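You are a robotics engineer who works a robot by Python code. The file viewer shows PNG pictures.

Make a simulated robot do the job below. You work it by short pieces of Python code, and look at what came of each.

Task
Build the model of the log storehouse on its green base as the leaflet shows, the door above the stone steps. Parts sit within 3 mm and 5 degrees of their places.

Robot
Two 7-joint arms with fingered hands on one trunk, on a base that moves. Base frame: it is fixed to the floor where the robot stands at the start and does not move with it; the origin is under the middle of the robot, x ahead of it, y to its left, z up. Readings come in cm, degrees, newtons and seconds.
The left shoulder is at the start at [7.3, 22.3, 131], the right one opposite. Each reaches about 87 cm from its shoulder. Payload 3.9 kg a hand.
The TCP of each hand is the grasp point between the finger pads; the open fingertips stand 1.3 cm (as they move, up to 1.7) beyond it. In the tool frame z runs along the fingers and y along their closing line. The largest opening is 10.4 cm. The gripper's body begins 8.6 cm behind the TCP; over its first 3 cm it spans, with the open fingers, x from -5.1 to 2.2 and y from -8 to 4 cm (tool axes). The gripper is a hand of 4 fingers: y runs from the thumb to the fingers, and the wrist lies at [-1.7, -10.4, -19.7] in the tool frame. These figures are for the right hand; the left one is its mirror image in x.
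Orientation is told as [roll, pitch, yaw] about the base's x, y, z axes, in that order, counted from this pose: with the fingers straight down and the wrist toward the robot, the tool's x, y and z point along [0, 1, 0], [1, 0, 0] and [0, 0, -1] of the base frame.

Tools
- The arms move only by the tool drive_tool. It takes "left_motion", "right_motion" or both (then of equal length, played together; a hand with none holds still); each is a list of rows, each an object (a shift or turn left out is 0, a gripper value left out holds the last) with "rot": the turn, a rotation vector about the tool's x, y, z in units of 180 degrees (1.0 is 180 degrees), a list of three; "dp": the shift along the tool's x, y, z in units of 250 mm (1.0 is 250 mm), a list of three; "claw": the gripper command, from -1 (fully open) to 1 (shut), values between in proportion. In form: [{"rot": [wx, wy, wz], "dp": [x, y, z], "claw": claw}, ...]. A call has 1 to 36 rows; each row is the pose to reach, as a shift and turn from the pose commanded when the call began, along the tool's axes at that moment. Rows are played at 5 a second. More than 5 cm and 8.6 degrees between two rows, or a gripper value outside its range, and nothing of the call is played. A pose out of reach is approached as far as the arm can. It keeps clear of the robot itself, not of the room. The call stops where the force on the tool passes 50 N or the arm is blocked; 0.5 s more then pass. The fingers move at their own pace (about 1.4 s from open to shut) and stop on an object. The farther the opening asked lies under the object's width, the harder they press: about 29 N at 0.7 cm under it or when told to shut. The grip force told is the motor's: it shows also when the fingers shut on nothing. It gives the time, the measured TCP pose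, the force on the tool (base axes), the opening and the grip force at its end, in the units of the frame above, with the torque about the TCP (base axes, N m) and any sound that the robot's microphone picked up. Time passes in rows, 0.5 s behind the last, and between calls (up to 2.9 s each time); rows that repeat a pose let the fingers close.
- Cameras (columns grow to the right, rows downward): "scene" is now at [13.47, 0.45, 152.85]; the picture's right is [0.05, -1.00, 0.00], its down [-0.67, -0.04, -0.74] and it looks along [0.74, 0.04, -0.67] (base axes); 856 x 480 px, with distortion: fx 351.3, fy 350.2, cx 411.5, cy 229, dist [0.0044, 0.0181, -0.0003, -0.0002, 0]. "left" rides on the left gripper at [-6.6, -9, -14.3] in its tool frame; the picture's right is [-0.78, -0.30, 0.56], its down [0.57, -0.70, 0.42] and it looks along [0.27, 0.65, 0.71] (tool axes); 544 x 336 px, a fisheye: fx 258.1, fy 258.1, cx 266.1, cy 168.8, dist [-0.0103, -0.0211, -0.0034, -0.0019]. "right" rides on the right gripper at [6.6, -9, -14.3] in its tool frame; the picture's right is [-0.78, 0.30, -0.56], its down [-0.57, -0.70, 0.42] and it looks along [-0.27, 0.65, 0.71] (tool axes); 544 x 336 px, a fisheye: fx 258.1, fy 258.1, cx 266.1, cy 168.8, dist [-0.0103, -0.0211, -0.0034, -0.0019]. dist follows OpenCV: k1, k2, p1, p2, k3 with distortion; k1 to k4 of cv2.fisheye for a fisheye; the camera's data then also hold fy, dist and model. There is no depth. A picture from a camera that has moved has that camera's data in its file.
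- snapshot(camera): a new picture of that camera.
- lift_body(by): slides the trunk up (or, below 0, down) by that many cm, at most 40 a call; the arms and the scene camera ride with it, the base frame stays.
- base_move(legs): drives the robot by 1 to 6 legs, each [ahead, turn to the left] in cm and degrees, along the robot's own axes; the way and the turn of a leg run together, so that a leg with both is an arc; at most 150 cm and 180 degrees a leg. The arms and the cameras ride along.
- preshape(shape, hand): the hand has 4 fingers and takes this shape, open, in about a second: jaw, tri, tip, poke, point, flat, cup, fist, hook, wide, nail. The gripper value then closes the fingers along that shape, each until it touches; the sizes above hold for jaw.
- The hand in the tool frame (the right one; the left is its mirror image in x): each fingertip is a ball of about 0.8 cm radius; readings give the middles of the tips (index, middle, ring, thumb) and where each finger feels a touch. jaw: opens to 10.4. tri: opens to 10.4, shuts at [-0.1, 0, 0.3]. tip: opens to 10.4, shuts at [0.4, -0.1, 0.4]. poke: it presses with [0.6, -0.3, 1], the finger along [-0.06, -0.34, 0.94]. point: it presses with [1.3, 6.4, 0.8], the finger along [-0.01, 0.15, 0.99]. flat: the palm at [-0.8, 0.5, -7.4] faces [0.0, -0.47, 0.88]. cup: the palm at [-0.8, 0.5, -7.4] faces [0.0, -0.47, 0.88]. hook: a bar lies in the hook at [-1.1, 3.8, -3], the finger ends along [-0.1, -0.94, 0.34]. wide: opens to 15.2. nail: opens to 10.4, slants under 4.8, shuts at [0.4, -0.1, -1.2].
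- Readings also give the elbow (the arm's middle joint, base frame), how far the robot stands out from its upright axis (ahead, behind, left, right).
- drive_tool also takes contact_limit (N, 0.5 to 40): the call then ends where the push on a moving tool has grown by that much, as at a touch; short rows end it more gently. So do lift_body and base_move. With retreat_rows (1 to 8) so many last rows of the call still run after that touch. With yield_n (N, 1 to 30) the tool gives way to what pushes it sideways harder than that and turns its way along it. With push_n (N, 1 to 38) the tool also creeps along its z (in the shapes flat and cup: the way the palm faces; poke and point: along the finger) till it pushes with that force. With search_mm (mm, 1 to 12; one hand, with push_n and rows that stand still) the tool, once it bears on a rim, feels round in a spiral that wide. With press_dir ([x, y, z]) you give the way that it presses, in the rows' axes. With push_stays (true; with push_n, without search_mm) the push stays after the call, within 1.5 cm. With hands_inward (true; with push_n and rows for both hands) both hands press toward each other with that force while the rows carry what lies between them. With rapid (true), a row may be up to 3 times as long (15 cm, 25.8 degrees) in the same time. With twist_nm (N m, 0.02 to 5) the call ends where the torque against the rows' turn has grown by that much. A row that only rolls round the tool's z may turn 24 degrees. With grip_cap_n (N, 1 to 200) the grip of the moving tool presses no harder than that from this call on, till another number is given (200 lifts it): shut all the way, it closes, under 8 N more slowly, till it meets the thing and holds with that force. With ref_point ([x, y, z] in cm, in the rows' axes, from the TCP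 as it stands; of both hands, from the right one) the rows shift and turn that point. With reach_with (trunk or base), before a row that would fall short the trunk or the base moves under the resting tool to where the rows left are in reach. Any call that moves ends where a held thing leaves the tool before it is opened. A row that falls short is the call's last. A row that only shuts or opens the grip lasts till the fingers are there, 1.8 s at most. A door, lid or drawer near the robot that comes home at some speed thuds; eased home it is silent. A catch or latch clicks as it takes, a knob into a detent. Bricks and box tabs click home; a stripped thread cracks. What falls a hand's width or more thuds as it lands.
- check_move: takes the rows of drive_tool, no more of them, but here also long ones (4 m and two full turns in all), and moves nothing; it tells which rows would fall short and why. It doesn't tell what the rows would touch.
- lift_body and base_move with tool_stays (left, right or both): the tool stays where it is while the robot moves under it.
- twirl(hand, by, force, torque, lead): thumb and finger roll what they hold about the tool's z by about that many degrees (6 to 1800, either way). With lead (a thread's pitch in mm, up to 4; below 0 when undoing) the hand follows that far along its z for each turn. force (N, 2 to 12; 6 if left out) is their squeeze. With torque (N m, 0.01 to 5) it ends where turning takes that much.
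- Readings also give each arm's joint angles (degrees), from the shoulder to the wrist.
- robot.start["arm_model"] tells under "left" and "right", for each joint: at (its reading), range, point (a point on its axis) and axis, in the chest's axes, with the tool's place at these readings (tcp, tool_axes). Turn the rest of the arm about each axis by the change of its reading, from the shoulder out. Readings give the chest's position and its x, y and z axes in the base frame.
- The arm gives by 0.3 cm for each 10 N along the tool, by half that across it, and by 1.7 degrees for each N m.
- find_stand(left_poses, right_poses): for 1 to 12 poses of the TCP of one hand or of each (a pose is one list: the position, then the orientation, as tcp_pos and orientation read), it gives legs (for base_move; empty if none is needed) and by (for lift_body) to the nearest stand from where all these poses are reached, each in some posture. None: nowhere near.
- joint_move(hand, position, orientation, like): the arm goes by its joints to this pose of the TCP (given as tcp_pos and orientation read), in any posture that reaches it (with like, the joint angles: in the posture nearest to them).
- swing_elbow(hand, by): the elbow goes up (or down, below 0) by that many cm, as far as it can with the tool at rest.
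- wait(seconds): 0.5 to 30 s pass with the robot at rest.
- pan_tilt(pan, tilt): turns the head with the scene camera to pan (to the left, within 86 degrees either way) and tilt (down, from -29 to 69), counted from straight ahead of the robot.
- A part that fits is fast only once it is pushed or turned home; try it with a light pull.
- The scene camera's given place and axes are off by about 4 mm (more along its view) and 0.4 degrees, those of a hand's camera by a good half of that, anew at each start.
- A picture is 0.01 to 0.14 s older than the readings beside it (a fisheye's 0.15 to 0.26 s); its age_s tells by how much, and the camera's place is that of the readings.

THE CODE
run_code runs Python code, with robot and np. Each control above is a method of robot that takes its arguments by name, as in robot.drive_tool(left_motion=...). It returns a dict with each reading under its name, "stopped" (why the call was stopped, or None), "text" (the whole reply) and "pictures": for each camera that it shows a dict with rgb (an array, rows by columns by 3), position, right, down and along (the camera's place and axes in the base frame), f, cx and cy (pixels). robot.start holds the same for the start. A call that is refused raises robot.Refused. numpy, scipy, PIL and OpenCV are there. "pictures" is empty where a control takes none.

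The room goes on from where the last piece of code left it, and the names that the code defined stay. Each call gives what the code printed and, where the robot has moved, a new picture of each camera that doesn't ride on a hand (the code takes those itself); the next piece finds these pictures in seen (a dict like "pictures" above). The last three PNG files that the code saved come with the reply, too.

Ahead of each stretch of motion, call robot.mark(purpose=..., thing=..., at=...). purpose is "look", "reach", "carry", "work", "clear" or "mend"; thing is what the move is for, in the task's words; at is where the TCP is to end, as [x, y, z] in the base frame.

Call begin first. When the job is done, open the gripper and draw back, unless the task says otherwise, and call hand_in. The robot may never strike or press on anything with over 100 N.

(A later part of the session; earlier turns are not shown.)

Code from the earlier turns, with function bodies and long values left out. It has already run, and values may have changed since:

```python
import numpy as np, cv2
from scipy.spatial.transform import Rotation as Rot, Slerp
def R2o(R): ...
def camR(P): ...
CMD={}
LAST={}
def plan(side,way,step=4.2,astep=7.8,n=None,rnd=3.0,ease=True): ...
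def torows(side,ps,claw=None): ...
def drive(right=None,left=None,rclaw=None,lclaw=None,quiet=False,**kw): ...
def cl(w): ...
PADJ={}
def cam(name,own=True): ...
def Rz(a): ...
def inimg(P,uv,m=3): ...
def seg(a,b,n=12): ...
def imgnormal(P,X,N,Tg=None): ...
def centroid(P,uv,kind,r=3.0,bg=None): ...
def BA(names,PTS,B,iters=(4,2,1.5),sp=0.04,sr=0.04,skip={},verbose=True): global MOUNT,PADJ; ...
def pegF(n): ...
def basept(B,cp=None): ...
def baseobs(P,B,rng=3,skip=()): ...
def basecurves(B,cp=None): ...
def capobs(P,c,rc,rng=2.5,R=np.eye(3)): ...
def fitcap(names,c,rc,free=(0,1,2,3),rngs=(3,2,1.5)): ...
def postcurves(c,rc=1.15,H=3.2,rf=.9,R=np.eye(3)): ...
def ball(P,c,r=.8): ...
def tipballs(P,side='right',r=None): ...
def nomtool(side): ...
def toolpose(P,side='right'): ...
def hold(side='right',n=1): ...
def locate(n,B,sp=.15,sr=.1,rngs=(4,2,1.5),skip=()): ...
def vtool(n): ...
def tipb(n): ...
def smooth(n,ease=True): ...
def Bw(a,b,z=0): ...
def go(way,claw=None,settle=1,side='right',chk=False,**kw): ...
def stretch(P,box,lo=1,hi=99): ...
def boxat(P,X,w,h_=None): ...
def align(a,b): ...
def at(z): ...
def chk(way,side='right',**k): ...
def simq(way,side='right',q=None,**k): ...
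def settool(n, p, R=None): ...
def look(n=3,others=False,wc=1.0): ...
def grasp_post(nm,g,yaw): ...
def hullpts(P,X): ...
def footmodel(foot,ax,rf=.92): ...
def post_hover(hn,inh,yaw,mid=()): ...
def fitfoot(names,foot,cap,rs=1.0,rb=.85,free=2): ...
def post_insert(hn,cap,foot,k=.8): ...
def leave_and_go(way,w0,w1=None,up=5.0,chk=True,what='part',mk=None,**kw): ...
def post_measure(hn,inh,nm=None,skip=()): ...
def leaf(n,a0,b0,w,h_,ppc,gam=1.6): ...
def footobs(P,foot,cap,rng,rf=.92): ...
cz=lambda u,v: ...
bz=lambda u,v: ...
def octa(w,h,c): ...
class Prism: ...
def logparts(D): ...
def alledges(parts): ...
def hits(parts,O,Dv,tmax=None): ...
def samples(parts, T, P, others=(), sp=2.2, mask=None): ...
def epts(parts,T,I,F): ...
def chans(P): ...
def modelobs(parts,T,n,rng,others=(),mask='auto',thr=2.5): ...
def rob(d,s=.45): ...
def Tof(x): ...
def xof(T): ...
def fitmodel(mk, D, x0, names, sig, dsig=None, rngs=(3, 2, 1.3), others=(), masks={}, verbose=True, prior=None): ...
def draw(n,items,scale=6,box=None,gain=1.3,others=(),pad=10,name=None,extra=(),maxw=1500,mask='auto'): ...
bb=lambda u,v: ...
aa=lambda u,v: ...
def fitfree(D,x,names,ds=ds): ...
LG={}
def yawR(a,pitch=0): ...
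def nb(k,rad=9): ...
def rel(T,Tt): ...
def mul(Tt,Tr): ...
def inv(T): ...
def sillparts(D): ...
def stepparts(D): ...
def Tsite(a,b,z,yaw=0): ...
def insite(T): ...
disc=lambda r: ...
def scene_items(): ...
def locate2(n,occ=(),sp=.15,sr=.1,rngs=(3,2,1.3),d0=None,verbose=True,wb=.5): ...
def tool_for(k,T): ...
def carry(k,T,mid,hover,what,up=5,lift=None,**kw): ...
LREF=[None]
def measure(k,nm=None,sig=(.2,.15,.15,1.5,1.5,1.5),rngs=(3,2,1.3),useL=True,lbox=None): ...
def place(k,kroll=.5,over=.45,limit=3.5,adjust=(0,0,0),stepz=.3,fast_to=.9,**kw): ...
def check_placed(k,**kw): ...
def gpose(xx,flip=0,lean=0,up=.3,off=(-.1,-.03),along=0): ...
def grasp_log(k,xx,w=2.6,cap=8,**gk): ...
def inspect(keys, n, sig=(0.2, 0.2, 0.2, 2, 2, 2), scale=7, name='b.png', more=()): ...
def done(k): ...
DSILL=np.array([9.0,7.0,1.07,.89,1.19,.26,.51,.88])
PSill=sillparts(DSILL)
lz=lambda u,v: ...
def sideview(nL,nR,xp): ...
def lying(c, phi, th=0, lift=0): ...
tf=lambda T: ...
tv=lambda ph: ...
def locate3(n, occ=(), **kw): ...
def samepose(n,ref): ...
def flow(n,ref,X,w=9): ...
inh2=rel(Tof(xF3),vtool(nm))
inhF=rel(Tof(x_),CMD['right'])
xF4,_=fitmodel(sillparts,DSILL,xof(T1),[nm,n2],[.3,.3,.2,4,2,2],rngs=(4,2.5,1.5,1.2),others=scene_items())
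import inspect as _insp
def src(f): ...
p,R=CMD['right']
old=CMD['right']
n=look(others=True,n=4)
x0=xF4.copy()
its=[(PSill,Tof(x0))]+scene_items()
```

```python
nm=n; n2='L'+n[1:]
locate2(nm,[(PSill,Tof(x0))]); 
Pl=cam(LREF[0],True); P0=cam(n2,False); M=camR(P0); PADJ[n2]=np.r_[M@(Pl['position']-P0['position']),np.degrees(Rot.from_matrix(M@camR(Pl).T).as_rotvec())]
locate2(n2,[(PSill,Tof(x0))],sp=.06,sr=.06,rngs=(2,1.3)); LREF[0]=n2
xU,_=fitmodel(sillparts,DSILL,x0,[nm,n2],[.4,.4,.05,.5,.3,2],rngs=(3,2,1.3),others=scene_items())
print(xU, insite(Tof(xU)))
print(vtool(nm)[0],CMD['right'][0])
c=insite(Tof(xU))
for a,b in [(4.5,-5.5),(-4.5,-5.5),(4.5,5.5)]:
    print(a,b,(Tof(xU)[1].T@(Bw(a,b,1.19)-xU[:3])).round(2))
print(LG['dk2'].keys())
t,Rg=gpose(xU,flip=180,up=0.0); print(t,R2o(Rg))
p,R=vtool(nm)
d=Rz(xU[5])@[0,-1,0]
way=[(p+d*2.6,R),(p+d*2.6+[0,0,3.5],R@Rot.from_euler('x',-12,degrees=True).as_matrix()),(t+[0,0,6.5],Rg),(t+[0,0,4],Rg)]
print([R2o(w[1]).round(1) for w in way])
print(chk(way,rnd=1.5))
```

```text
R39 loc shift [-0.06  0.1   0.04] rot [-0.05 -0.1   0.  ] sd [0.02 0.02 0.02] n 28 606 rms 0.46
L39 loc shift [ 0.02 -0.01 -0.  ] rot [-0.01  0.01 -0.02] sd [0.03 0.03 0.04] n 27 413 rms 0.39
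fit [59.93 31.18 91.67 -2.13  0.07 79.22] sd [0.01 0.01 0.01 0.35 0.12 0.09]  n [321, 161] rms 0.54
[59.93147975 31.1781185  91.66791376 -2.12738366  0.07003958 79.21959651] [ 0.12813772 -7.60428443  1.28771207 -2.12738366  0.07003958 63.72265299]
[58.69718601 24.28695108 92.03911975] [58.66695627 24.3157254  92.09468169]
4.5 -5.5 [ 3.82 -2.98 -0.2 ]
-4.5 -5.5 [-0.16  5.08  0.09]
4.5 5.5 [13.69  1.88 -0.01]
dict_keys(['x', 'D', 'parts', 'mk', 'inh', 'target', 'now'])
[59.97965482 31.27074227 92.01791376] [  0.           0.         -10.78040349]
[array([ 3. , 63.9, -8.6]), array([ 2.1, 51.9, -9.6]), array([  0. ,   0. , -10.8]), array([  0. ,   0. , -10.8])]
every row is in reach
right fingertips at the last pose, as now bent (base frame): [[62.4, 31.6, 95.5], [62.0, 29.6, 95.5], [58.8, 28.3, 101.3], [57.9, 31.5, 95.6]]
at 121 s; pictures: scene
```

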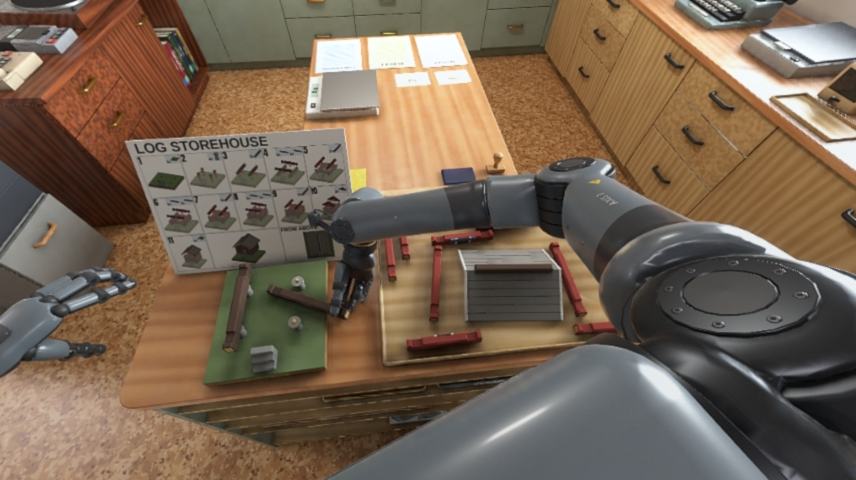

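```python
CMD['right']=vtool(nm)
xU[2]=90.38+1.2; xU[3]=0; xU[4]=0
t,Rg=gpose(xU,flip=180,up=0.0)
p,R=CMD['right']
robot.mark(purpose='mend',thing='dark sill',at=t.round(1).tolist())
way=[(p+d*2.3,R),(p+d*2.4+[0,0,3.5],R@Rot.from_euler('x',-12,degrees=True).as_matrix()),(t+[0,0,6.2],Rg),(t+[0,0,3.6],Rg)]
ps,ii=plan('right',way,rnd=1.2); print(len(ps)); 
for a in ps: print(a[0].round(2),R2o(a[1]).round(0))
r=drive(right=ps+[ps[-1]],rclaw=cl(2.7))
n=look(others=True,n=5); nm=n; n2='L'+n[1:]
locate2(nm,[(PSill,Tof(xU))]); CMD['right']=vtool(nm)
x2,_=fitmodel(sillparts,DSILL,xU,[nm],[.4,.4,.03,.5,.3,2],rngs=(3,2,1.3),others=scene_items()); print(insite(Tof(x2)))
its=[(PSill,Tof(x2))]+scene_items()
draw(n,its,2.6,box=(0,0,544,336),name='a.png',gain=1.5)
```

```text
12
[60.19 24.   92.06] [ 3. 64. -9.]
[61.   23.85 93.76] [ 2. 58. -9.]
[61.03 23.99 95.56] [  2.  51. -10.]
[60.89 24.99 95.94] [  2.  44. -10.]
[60.74 26.   96.29] [  1.  37. -10.]
[60.6  27.01 96.64] [  1.  30. -10.]
[60.45 28.02 97.  ] [  1.  23. -11.]
[60.3  29.03 97.35] [  0.  16. -11.]
[60.16 30.04 97.7 ] [  0.   9. -11.]
[60.01 31.05 98.04] [  0.   2. -11.]
[59.98 31.27 96.16] [  0.   0. -11.]
[59.98 31.27 95.53] [  0.   0. -11.]
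t 123.4 stop None | right [60.1, 31.11, 95.47] [-0.2, 0.2, -10.9] F [-0.4, -0.1, 0.4] T [0.0, 0.02, 0.04] w 2.63 f 0.1
   q [67.0, 19.2, -98.9, 93.5, 41.5, -94.4, 143.1] elbow [61.96, 1.89, 128.51] tips [[0.88, 2.17, 0.42], [-1.16, 2.18, 0.36], [-3.0, -0.64, -5.45], [0.01, -2.16, 0.34]] chest z 138.99
   > right joints allow a turn about the tool's z of: [50.0, -300.0]
   meas-cmd [ 0.12 -0.16 -0.06] [-0.16  0.23 -0.12]
R40 tool [59.96 31.2  95.42] [ -0.12   0.26 -10.83]  vs cmd [-0.02 -0.07 -0.11] [-0.07  0.27 -0.05]
R40 loc shift [-0.08  0.11  0.09] rot [-0.07  0.09  0.05] sd [0.02 0.02 0.02] n 40 562 rms 0.4
fit [59.88 31.24 91.58 -0.11 -0.03 77.71] sd [0.02 0.03 0.03 0.43 0.28 0.16]  n [85] rms 0.55
[ 0.09222381 -7.53517576  1.19836649 -0.10758712 -0.03243493 62.21757436]
at 123 s; pictures: scene, a.png
```

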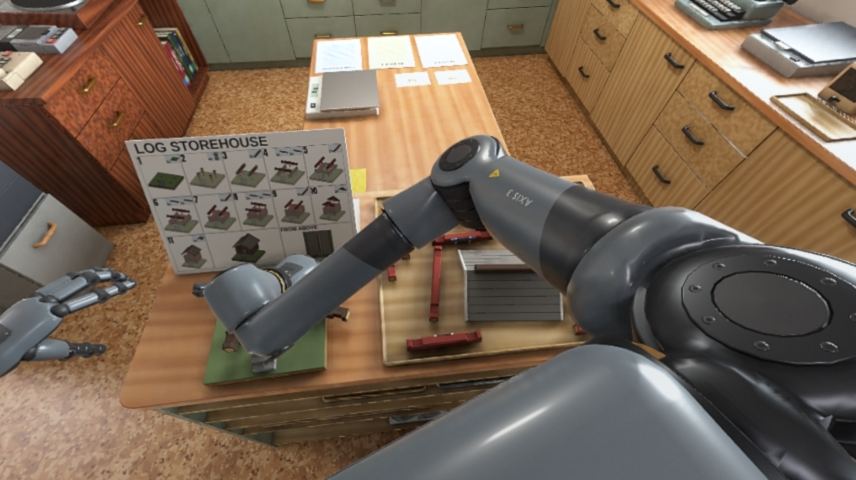

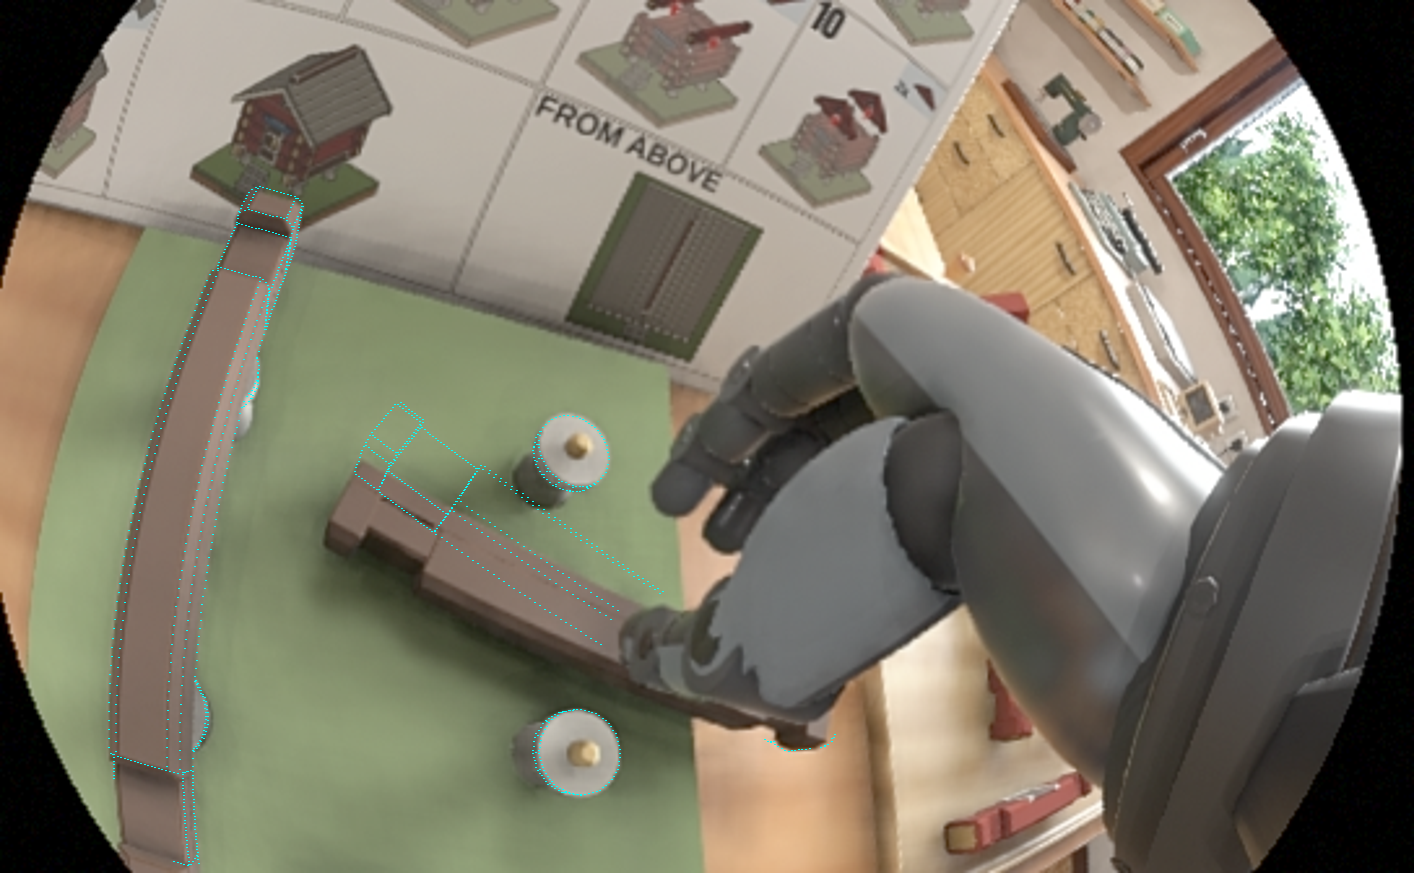

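```python
hover_n=nm
Pl=cam(LREF[0],True); P0=cam(n2,False); M=camR(P0); PADJ[n2]=np.r_[M@(Pl['position']-P0['position']),np.degrees(Rot.from_matrix(M@camR(Pl).T).as_rotvec())]
x5,_=fitmodel(sillparts,DSILL,xU,['R39','L39'],[.4,.4,.3,4,2,2],rngs=(3,2,1.3),others=scene_items()); print('after release',insite(Tof(x5)).round(2))
best=[]
for da in (-2.6,-2,-1.4):
  for ph in (66,70,74):
    T=lying((.13+da*.9,-7.6-da*.44),ph); 
    x,_=fitmodel(sillparts,DSILL,xof(T),[nm,n2],[.6,.6,.03,.5,.3,3],rngs=(6,4,2,1.3),others=scene_items(),verbose=False)
    print(da,ph,insite(Tof(x)).round(2)); best.append(x)
x6=np.median(best,axis=0)
its=[(PSill,Tof(x6))]+scene_items()
draw(nm,its,4,box=(50,80,400,336),name='a.png',gain=1.5)
draw(n2,its,5,box=(280,60,544,300),name='b.png',gain=1.6)
```

```text
fit [59.93 31.18 91.69 -5.67  0.1  79.34] sd [0.01 0.01 0.01 0.28 0.12 0.08]  n [412, 164] rms 0.4
after release [ 0.13 -7.6   1.31 -5.67  0.1  63.84]
-2.6 66 [ -2.29  -6.6    0.87 -89.82   0.05  64.79]
-2.6 70 [ -2.55  -6.67   0.82 -89.83   0.08  69.61]
-2.6 74 [ -2.45  -6.72   0.83 -89.99  -0.04  73.06]
-2 66 [ -1.29  -7.06   0.91 -89.82  -0.21  67.37]
-2 70 [ -1.18  -7.15   0.93 -90.13   0.47  73.28]
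-2 74 [ -1.58  -7.02   0.89 -90.07   0.38  77.96]
-1.4 66 [ -0.86  -7.24   0.9  -89.61   0.2   70.74]
-1.4 70 [ -0.86  -7.24   0.9  -89.61   0.19  70.75]
-1.4 74 [ -0.85  -7.24   0.91 -89.83   0.13  71.12]
at 123 s; pictures: a.png, b.png
```

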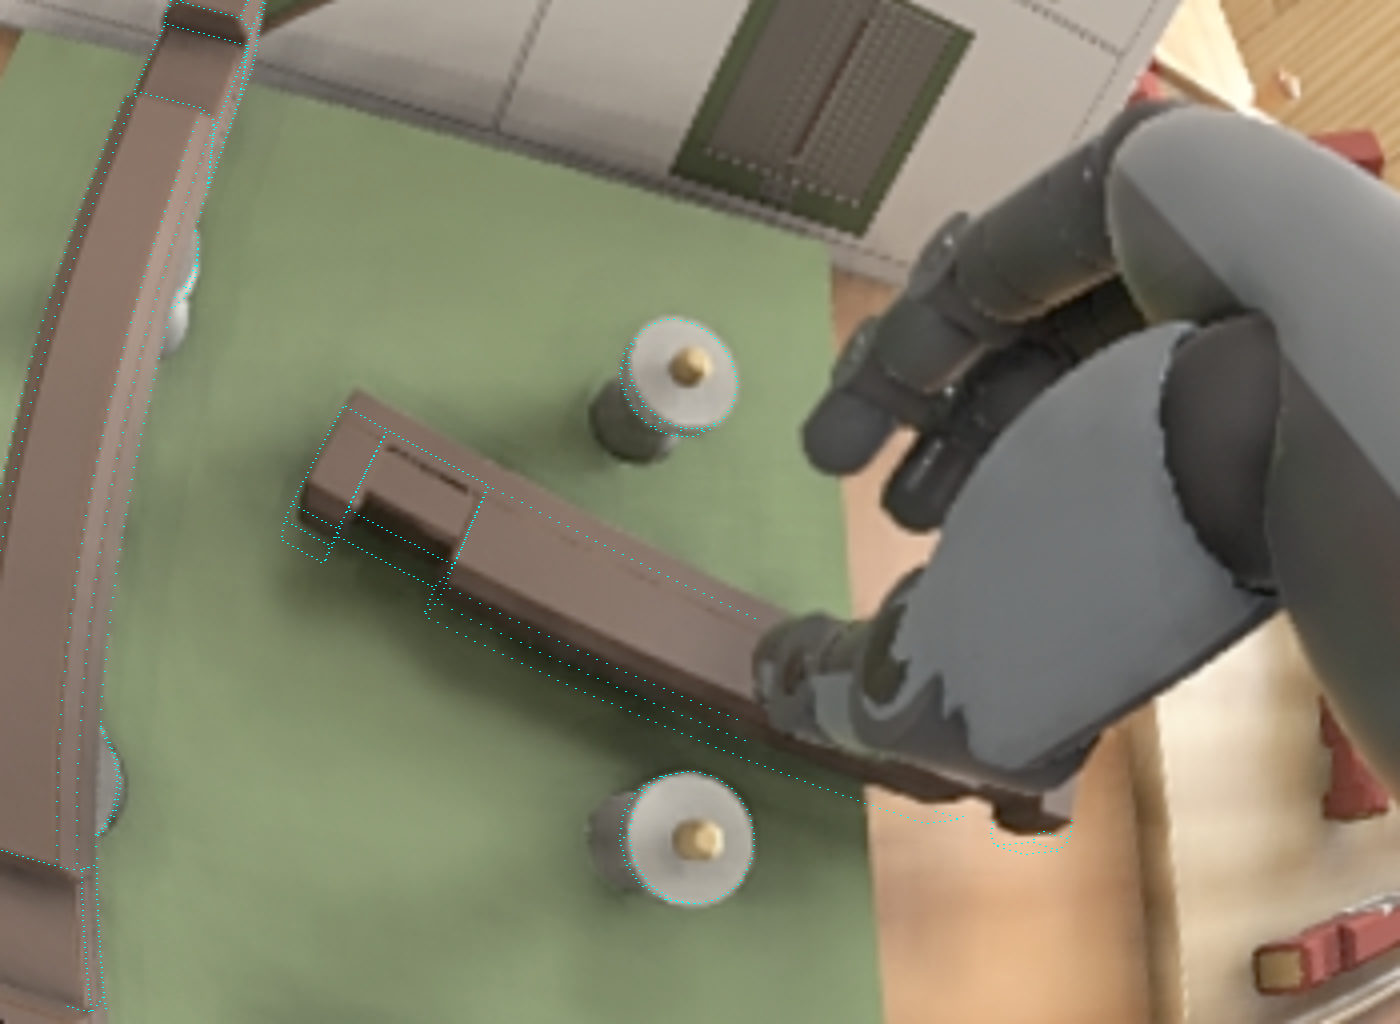

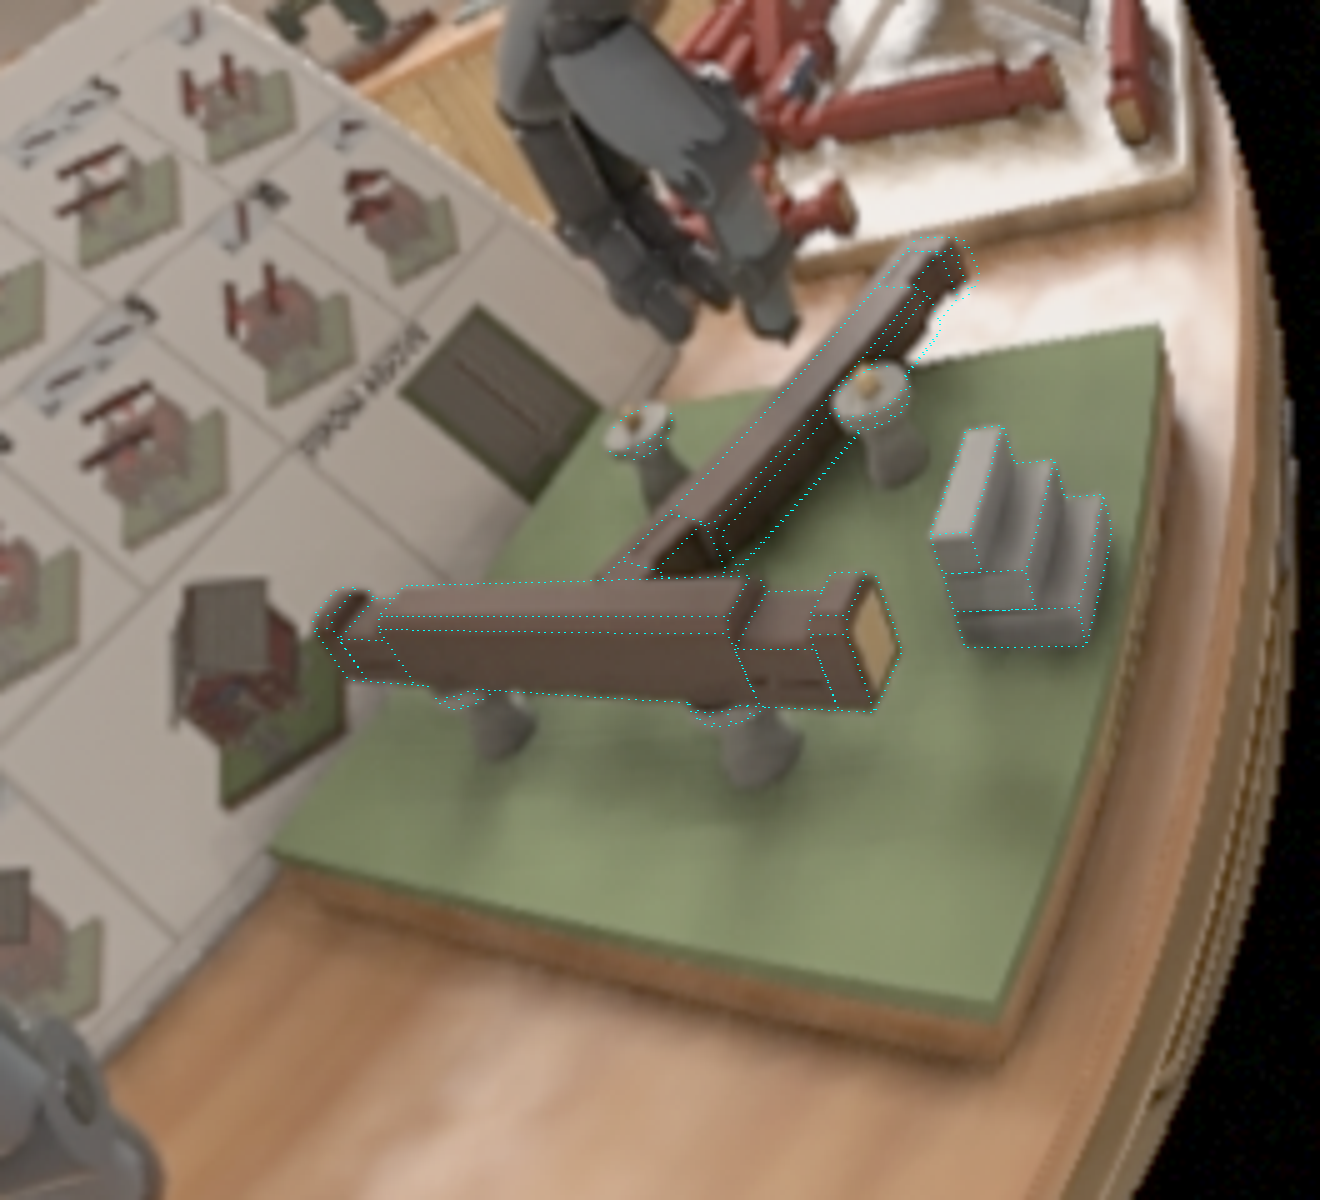

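```python
x6,_=fitmodel(sillparts,DSILL,best[7],[nm,n2],[.6,.6,.1,1,.5,3],rngs=(3,2,1.3,1.3),others=scene_items()); print(insite(Tof(x6)).round(2))
its=[(PSill,Tof(x6))]+scene_items()
draw(nm,its,4,box=(50,80,400,336),name='a.png',gain=1.5)
draw(n2,its,5,box=(280,60,544,300),name='b.png',gain=1.6)
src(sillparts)
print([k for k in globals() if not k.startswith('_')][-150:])
```

```text
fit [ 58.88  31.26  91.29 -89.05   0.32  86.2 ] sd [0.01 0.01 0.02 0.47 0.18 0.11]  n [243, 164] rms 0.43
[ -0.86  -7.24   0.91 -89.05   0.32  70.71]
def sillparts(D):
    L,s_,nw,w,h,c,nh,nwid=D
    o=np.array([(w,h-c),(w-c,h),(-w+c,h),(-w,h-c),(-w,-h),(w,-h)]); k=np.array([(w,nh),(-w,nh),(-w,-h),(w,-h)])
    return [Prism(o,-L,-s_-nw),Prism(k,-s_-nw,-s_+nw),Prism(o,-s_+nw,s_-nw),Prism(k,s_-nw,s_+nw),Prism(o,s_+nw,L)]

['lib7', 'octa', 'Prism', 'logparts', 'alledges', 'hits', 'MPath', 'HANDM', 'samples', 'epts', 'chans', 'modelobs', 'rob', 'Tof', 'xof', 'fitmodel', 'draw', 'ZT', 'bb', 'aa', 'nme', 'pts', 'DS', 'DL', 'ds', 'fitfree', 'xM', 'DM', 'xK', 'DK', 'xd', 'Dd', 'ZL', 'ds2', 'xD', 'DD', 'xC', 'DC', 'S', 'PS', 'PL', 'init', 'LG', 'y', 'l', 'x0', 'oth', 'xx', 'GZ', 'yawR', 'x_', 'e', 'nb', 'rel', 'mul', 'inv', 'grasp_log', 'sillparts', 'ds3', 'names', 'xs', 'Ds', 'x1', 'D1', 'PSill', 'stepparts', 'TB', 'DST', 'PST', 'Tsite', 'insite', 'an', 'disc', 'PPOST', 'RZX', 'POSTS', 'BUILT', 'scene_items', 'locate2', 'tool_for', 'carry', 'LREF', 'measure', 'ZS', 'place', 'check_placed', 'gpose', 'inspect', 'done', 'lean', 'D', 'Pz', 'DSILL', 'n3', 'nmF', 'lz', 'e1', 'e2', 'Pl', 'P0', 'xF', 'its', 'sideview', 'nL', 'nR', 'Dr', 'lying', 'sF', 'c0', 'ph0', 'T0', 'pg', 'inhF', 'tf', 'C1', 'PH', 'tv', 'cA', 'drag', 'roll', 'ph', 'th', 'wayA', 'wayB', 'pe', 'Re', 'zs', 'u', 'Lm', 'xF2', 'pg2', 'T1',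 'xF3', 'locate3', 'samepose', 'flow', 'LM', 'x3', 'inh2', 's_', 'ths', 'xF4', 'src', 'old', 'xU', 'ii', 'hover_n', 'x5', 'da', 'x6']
at 123 s; pictures: a.png, b.png
```

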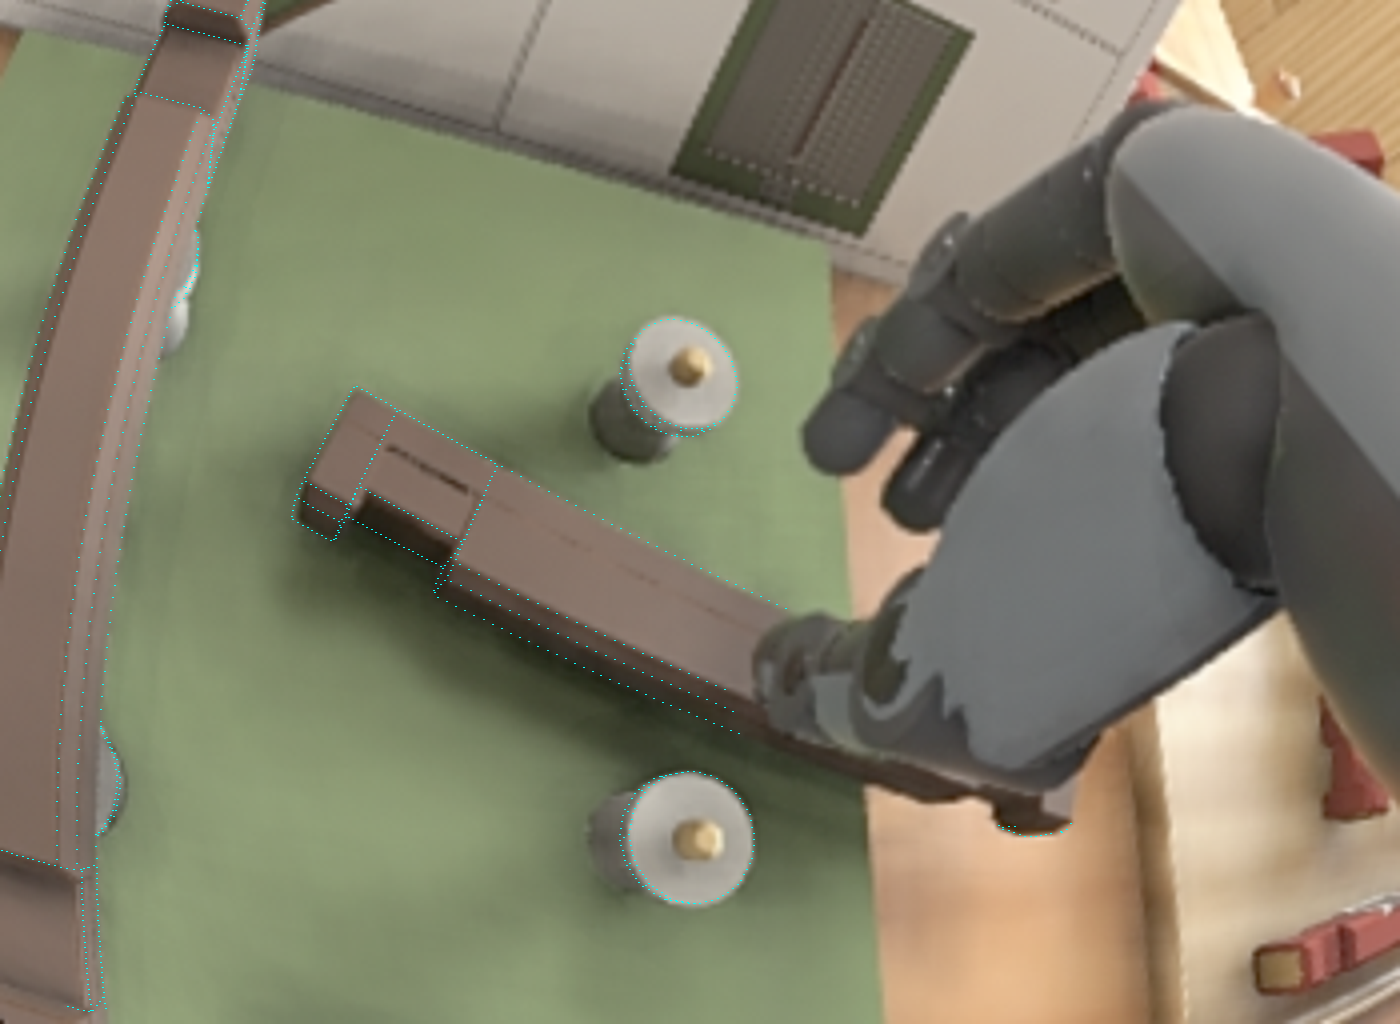

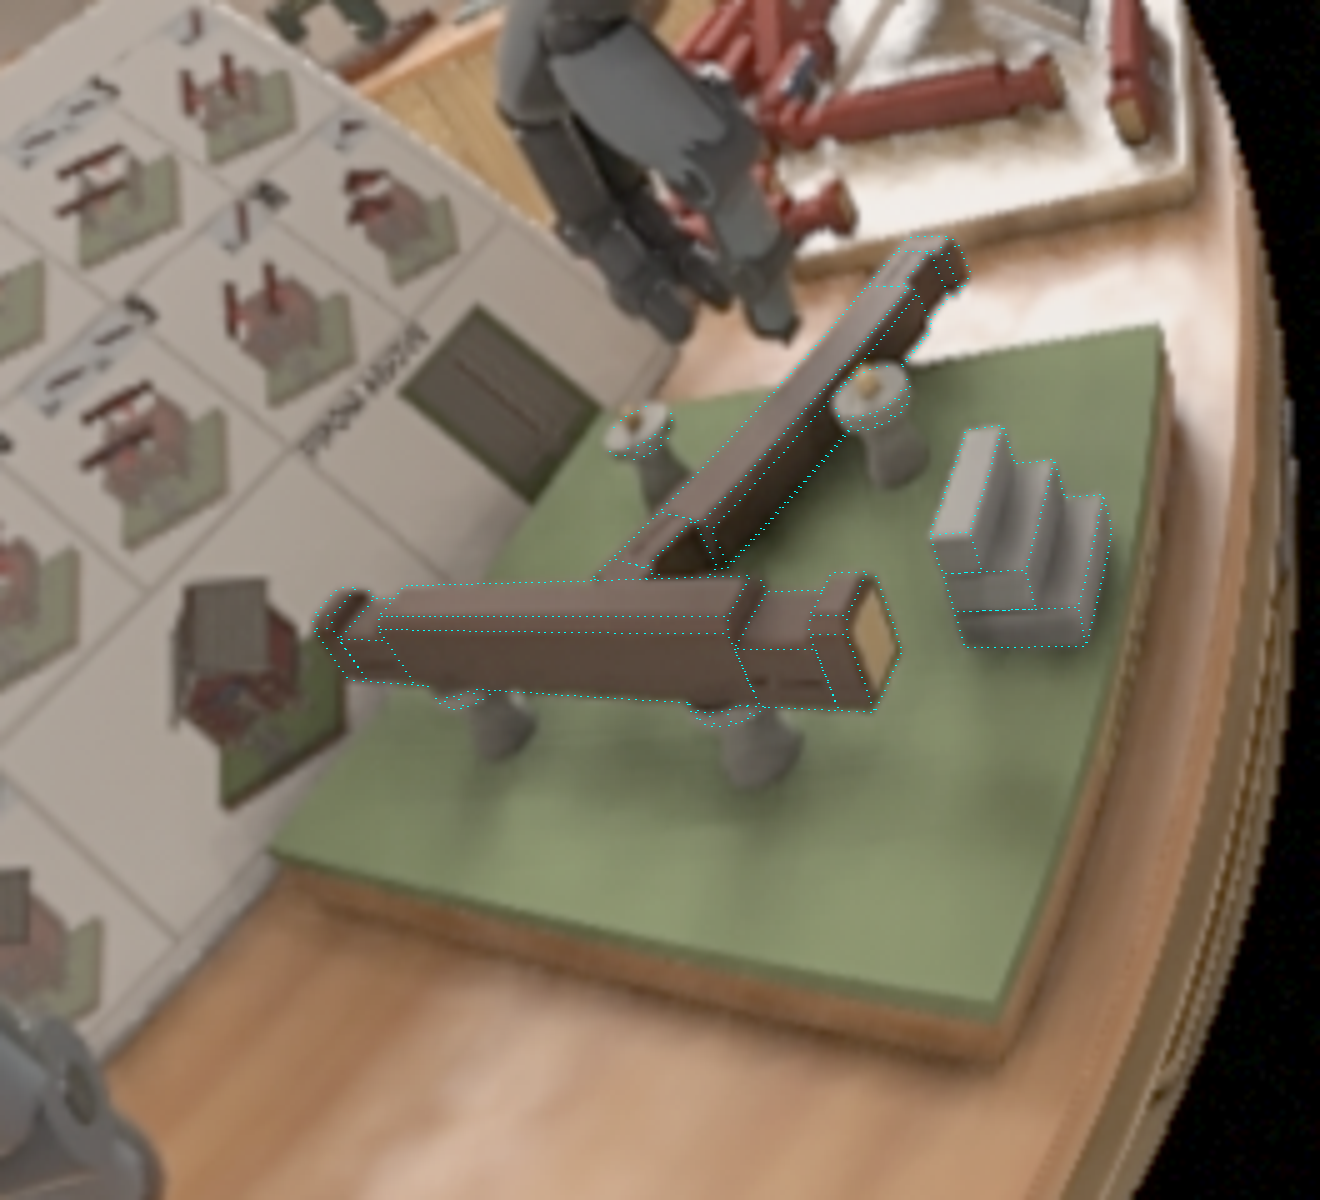

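```python
s6=insite(Tof(x6)); c6=s6[:2].copy(); ph6=s6[5]
T0=lying(c6,ph6)
inhF=(np.array([7.08,0.25,0.55]),Rot.from_euler('x',90,degrees=True).as_matrix())
pg,Rg=tf(T0); print(pg,R2o(Rg))
p,R=CMD['right']
robot.mark(purpose='mend',thing='dark sill',at=pg.round(1).tolist())
way=[(pg+[0,0,3.6],Rg),(pg+[0,0,2.0],Rg)]
print(chk(way+[(pg,Rg)]))
ps,ii=plan('right',way,rnd=1.2,step=3); print(len(ps))
r=drive(right=ps+[ps[-1]],rclaw=cl(2.9))
nm=look(others=True,n=5); n2='L'+nm[1:]
locate2(nm,[(PSill,T0)]); CMD['right']=vtool(nm)
x7,_=fitmodel(sillparts,DSILL,xof(T0),[nm],[.3,.3,.03,.5,.3,2],rngs=(3,2,1.3),others=scene_items()); print(insite(Tof(x7)).round(2))
its=[(PSill,Tof(x7))]+scene_items()
draw(nm,its,2.6,box=(0,0,544,336),name='a.png',gain=1.5)
print(rel(Tof(x7),vtool(nm))[0])
```

```text
[58.1641     24.21534131 91.82020169] [ 0.          0.         -3.79535958]
every row is in reach
right fingertips at the last pose, as now bent (base frame): [[60.6, 24.8, 91.3], [60.4, 22.8, 91.3], [57.4, 21.1, 97.1], [56.1, 24.2, 91.4]]
5
t 124.7 stop None | right [58.24, 24.06, 93.71] [0.1, -0.2, -4.0] F [0.5, -1.0, 0.7] T [0.02, 0.01, -0.01] w 2.79 f 0.0
   q [64.4, 29.7, -106.3, 109.1, 32.0, -93.0, 146.4] elbow [64.88, -3.55, 128.49] tips [[0.83, 2.29, 0.39], [-1.1, 2.35, 0.4], [-3.0, -0.64, -5.45], [0.02, -2.33, 0.33]] chest z 138.87
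   > right joints allow a turn about the tool's z of: [50.0, -360.0]
   meas-cmd [ 0.08 -0.16 -0.11] [ 0.09 -0.21 -0.2 ]
R41 tool [58.27 24.1  93.65] [ 0.22 -0.2  -3.86]  vs cmd [ 0.1  -0.11 -0.17] [ 0.2  -0.21 -0.07]
R41 loc shift [-0.01 -0.03  0.24] rot [ 0.14 -0.1   0.12] sd [0.02 0.02 0.02] n 39 522 rms 0.47
fit [ 58.88  31.26  91.24 -88.97  -0.02  86.12] sd [0.01 0.02 0.02 0.32 0.23 0.14]  n [368] rms 0.39
[ -0.86  -7.24   0.86 -88.97  -0.02  70.62]
[7.11707519 0.15434642 2.77913198]
at 125 s; pictures: scene, a.png
```

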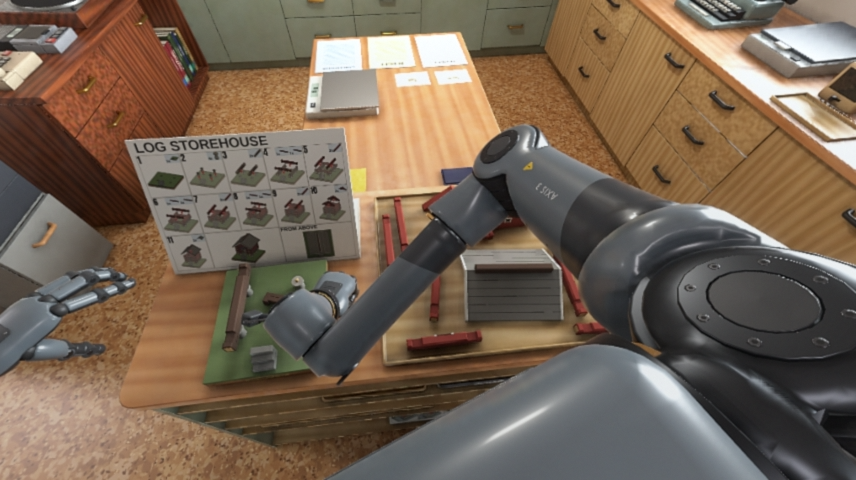

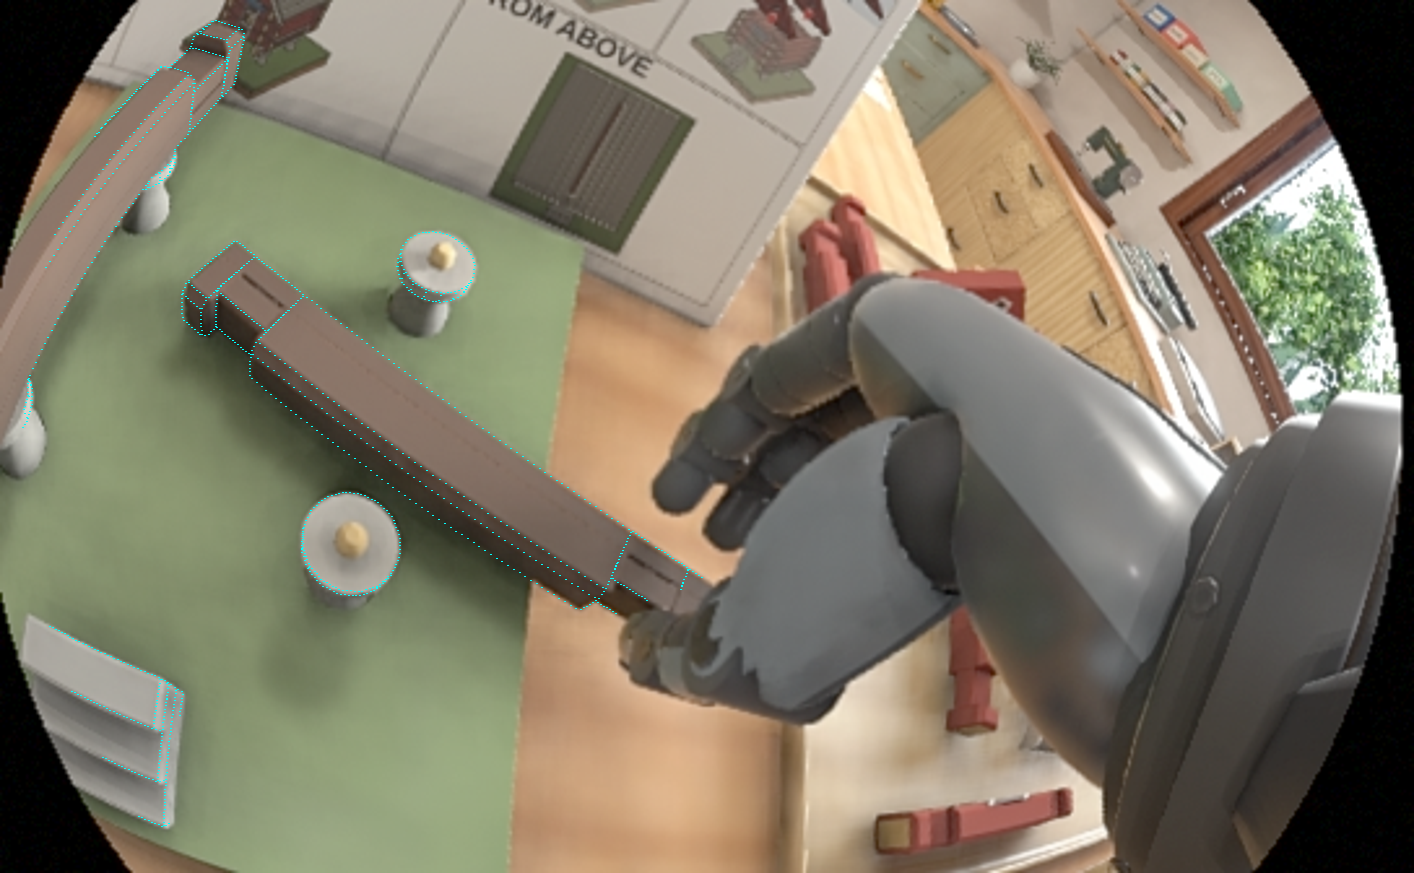

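```python
for nn in ['R35','R36','R37','R38']:
    try: print(nn,vtool(nn)[0].round(2),R2o(vtool(nn)[1]).round(1))
    except Exception as e: print(nn,e)
Ti=rel(Tof(xF4),vtool('R38')); print(Ti[0].round(2),Rot.from_matrix(Ti[1]).as_euler('xyz',degrees=True).round(1))
print(inh2)
Ti=rel(Tof(x5),vtool('R39')); print(Ti[0].round(2),Rot.from_matrix(Ti[1]).as_euler('xyz',degrees=True).round(1))
```

```text
R35 [54.45 27.53 91.83] [  0.1  -0.1 -37.2]
R36 [56.59 24.62 91.84] [ -0.4  -0.5 -13.7]
R37 [58.67 24.31 92.35] [ 2.9 63.9 -8.7]
R38 [58.73 24.22 92.29] [ 2.9 63.9 -8.6]
[7.15 0.03 0.77] [91.8 -2.1  2.3]
(array([7.1365538 , 0.12833957, 0.56340469]), array([[ 0.99964937,  0.01058763,  0.02427027],
       [ 0.02494482, -0.06907531, -0.99729953],
       [-0.00888256,  0.99755526, -0.0693152 ]]))
[7.   0.4  0.35] [110.4  -1.1   1. ]
at 125 s; pictures: none, as the robot has not moved
```

```python
inhF=(np.array([7.1,0.1,0.5]),Rot.from_euler('x',90,degrees=True).as_matrix())
pg,Rg=tf(T0)
r=drive(right=[(pg+[0,0,1.0],Rg),(pg+[0,0,.3],Rg),(pg,Rg)]+[(pg,Rg)]*3,rclaw=[cl(2.9)]*3+[1,1,1],grip_cap_n=10,contact_limit=6)
nm=look(others=True,n=5); n2='L'+nm[1:]
locate2(nm,[(PSill,T0)]); CMD['right']=vtool(nm)
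x8,_=fitmodel(sillparts,DSILL,xof(T0),[nm],[.3,.3,.03,2,.3,2],rngs=(3,2,1.3),others=scene_items()); print(insite(Tof(x8)).round(2))
its=[(PSill,Tof(x8))]+scene_items()
draw(nm,its,2.6,box=(0,0,544,336),name='a.png',gain=1.5)
Ti=rel(Tof(x8),vtool(nm)); print(Ti[0].round(2),Rot.from_matrix(Ti[1]).as_euler('xyz',degrees=True).round(1))
```

```text
t 127.5 stop None | right [58.28, 24.12, 91.54] [-0.3, 0.0, -4.0] F [0.4, 0.3, -0.2] T [0.04, 0.02, 0.03] w 1.36 f 9.7
   q [63.2, 27.6, -107.9, 104.7, 31.4, -90.5, 146.5] elbow [64.15, -2.91, 127.78] tips [[0.76, 1.42, 0.42], [-1.16, 1.31, 0.4], [-2.94, -0.69, -5.97], [0.03, -1.61, 0.2]] chest z 139.12
   > left_mean force: [-0.13, 0.32, -0.02]
   > right_mean force: [0.13, -0.13, 0.25]
   > right_touch: [[0.83, 0.81, 0.39], [-1.06, 0.69, 0.36], -, [0.06, -1.03, 0.35]]
   > right joints allow a turn about the tool's z of: [50.0, -360.0]
   meas-cmd [-0.03 -0.07 -0.23] [-0.3   0.02 -0.2 ]
R42 tool [58.23 24.16 91.46] [-0.37  0.05 -3.95]  vs cmd [-0.09 -0.03 -0.31] [-0.36  0.07 -0.16]
R42 loc shift [-0.03 -0.   -0.16] rot [ 0.06 -0.09  0.16] sd [0.02 0.02 0.02] n 34 342 rms 0.51
fit [ 58.81  31.26  91.26 -87.65   0.07  84.31] sd [0.01 0.02 0.02 0.32 0.21 0.14]  n [357] rms 0.41
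[ -0.93  -7.22   0.88 -87.65   0.07  68.82]
[7.09 0.05 0.15] [92.4  0.2  1.9]
at 127 s; pictures: scene, a.png
```

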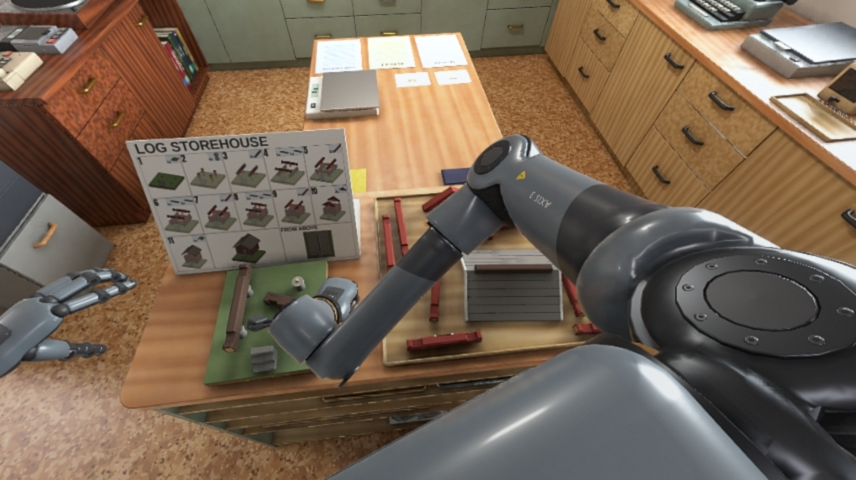

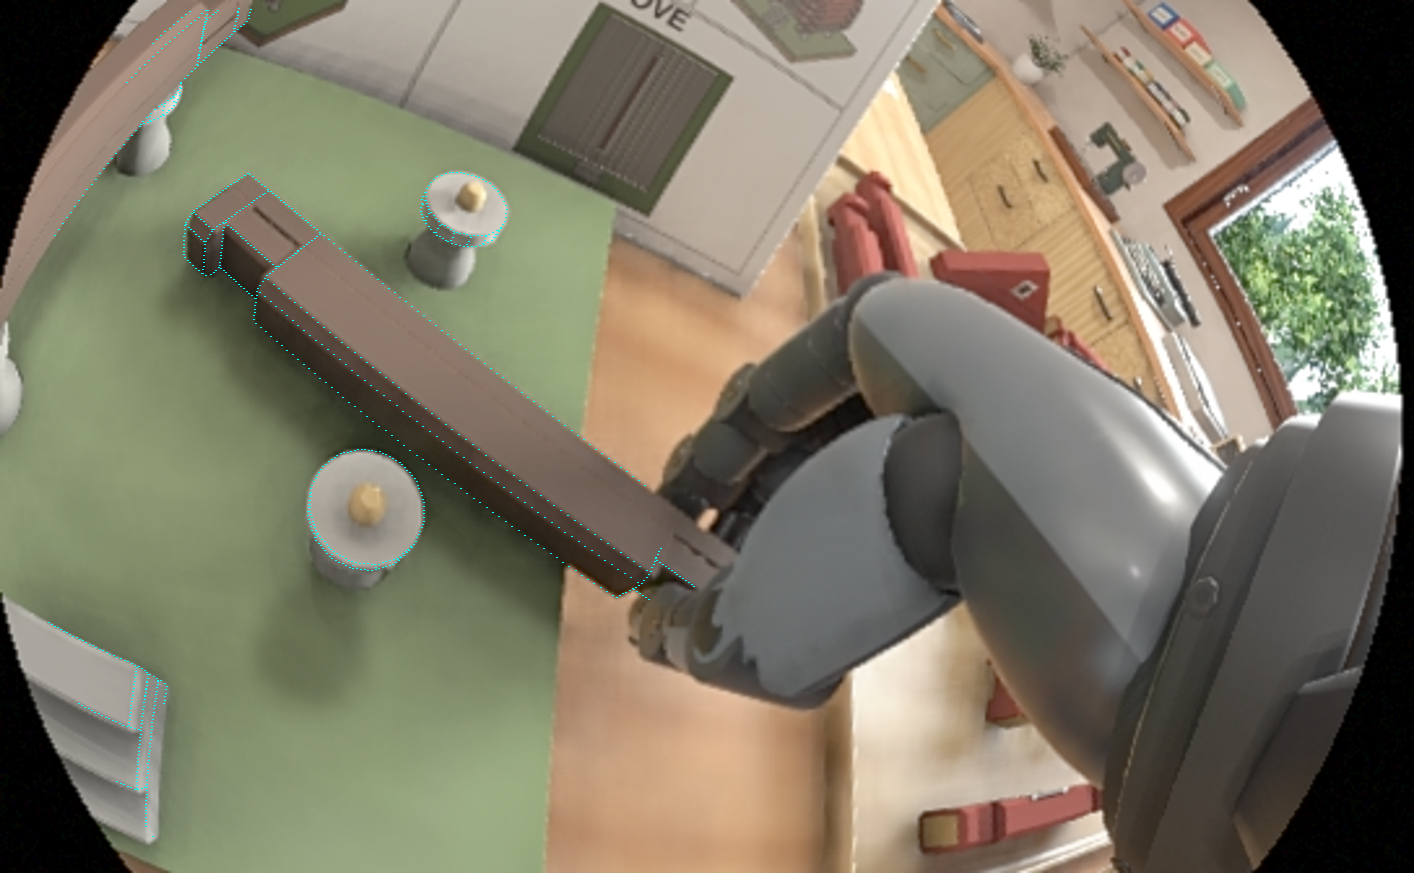

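```python
inhF=Ti
s8=insite(Tof(x8)); c8=s8[:2].copy(); ph8=s8[5]
e_=np.array([np.cos(np.radians(ph8)),np.sin(np.radians(ph8))]); d_=np.array([e_[1],-e_[0]])
ps=[]
for s in np.linspace(0,1,12)[1:]:
    u=s*s*(3-2*s)*.5+s*.5
    th=2.3+u*(66-2.3)
    ps.append(tf(lying(c8+u*(-.8*d_-.5*e_),ph8+u*1.5,th,lift=.12*min(1,s*4))))
for a in ps: print(a[0].round(2),R2o(a[1]).round(1))
print(robot.check_move(right_motion=torows('right',ps))['text'])
r=drive(right=ps+[ps[-1]]*2,contact_limit=6)
nm=look(others=True,n=5); n2='L'+nm[1:]
T1=mul(vtool(nm),inhF)
locate2(nm,[(PSill,T1)]); CMD['right']=vtool(nm); T1=mul(vtool(nm),inhF)
def lref(n2,occ):
    Pl=cam(LREF[0],True); P0=cam(n2,False); M=camR(P0); PADJ[n2]=np.r_[M@(Pl['position']-P0['position']),np.degrees(Rot.from_matrix(M@camR(Pl).T).as_rotvec())]
    locate2(n2,occ,sp=.06,sr=.06,rngs=(2,1.3)); LREF[0]=n2
lref(n2,[(PSill,T1)])
x9,_=fitmodel(sillparts,DSILL,xof(T1),[nm,n2],[.3,.3,.3,4,2,2],rngs=(3,2,1.3),others=scene_items()); print(insite(Tof(x9)).round(2))
def pivh(x): 
    T=Tof(x); return [round((T[0]+T[1]@[s,.89,-1.19])[2]-90.38,2) for s in (-7,-4,9)]
print('pivot edge height at notch, base edge, far end',pivh(x9))
its=[(PSill,Tof(x9))]+scene_items()
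draw(nm,its,2.6,box=(0,0,544,336),name='a.png',gain=1.5)
draw(n2,its,5,box=(280,60,544,300),name='b.png',gain=1.6)
```

```text
[58.36 24.15 91.6 ] [-0.1  3.6 -3.7]
[58.41 24.11 91.72] [ 0.1  8.5 -3.6]
[58.49 24.06 91.83] [ 0.3 14.4 -3.4]
[58.57 24.   91.89] [ 0.5 21.1 -3.2]
[58.68 23.94 91.94] [ 0.8 28.1 -2.9]
[58.78 23.88 91.97] [ 1.1 35.4 -2.5]
[58.89 23.81 91.98] [ 1.5 42.4 -2.1]
[59.   23.76 91.97] [ 2.  49.1 -1.6]
[59.08 23.71 91.94] [ 2.5 55.  -1.1]
[59.16 23.67 91.9 ] [ 3.  59.9 -0.5]
[59.21 23.64 91.87] [ 3.6 63.6  0.1]
every row is in reach
right fingertips at the last pose, as now bent (base frame): [[59.6, 24.4, 90.5], [59.4, 22.5, 90.5], [64.1, 20.2, 95.1], [58.4, 23.5, 93.3]]
t 130.2 stop None | right [59.13, 23.58, 91.88] [3.7, 63.5, 0.3] F [0.4, -0.1, 0.5] T [-0.03, -0.01, 0.02] w 1.09 f 10.3
   q [56.8, 39.1, -83.6, 83.7, 98.1, -64.1, 82.6] elbow [65.58, -9.14, 127.67] tips [[0.73, 1.21, 0.41], [-1.16, 1.31, 0.4], [-3.02, -0.51, -6.45], [-0.04, -1.53, 0.24]] chest z 139.0
   > left_mean force: [0.05, -0.14, 0.31]
   > right_mean force: [-0.46, -0.07, -0.66]
   > right_touch: [[0.82, 0.86, 0.38], [-1.11, 0.66, 0.48], -, [-0.14, -1.01, 0.29]]
   > right joints allow a turn about the tool's z of: [60.0, -110.0]
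   meas-cmd [-0.08 -0.06  0.01] [ 0.06 -0.05  0.13]
R43 tool [59.15 23.51 91.91] [ 3.75 63.59  0.36]  vs cmd [-0.06 -0.13  0.04] [0.08 0.04 0.14]
R43 loc shift [-0.02  0.09  0.06] rot [-0.03 -0.04  0.09] sd [0.02 0.02 0.02] n 29 561 rms 0.47
L43 loc shift [ 0.03 -0.   -0.01] rot [-0.    0.02 -0.02] sd [0.03 0.03 0.04] n 24 401 rms 0.39
fit [ 59.25  30.7   92.04 -25.14   1.13  87.82] sd [0.01 0.01 0.01 0.35 0.12 0.09]  n [337, 184] rms 0.39
[ -0.66  -7.88   1.66 -25.14   1.13  72.32]
pivot edge height at notch, base edge, far end [np.float64(0.34), np.float64(0.28), np.float64(0.02)]
at 130 s; pictures: scene, a.png, b.png
```

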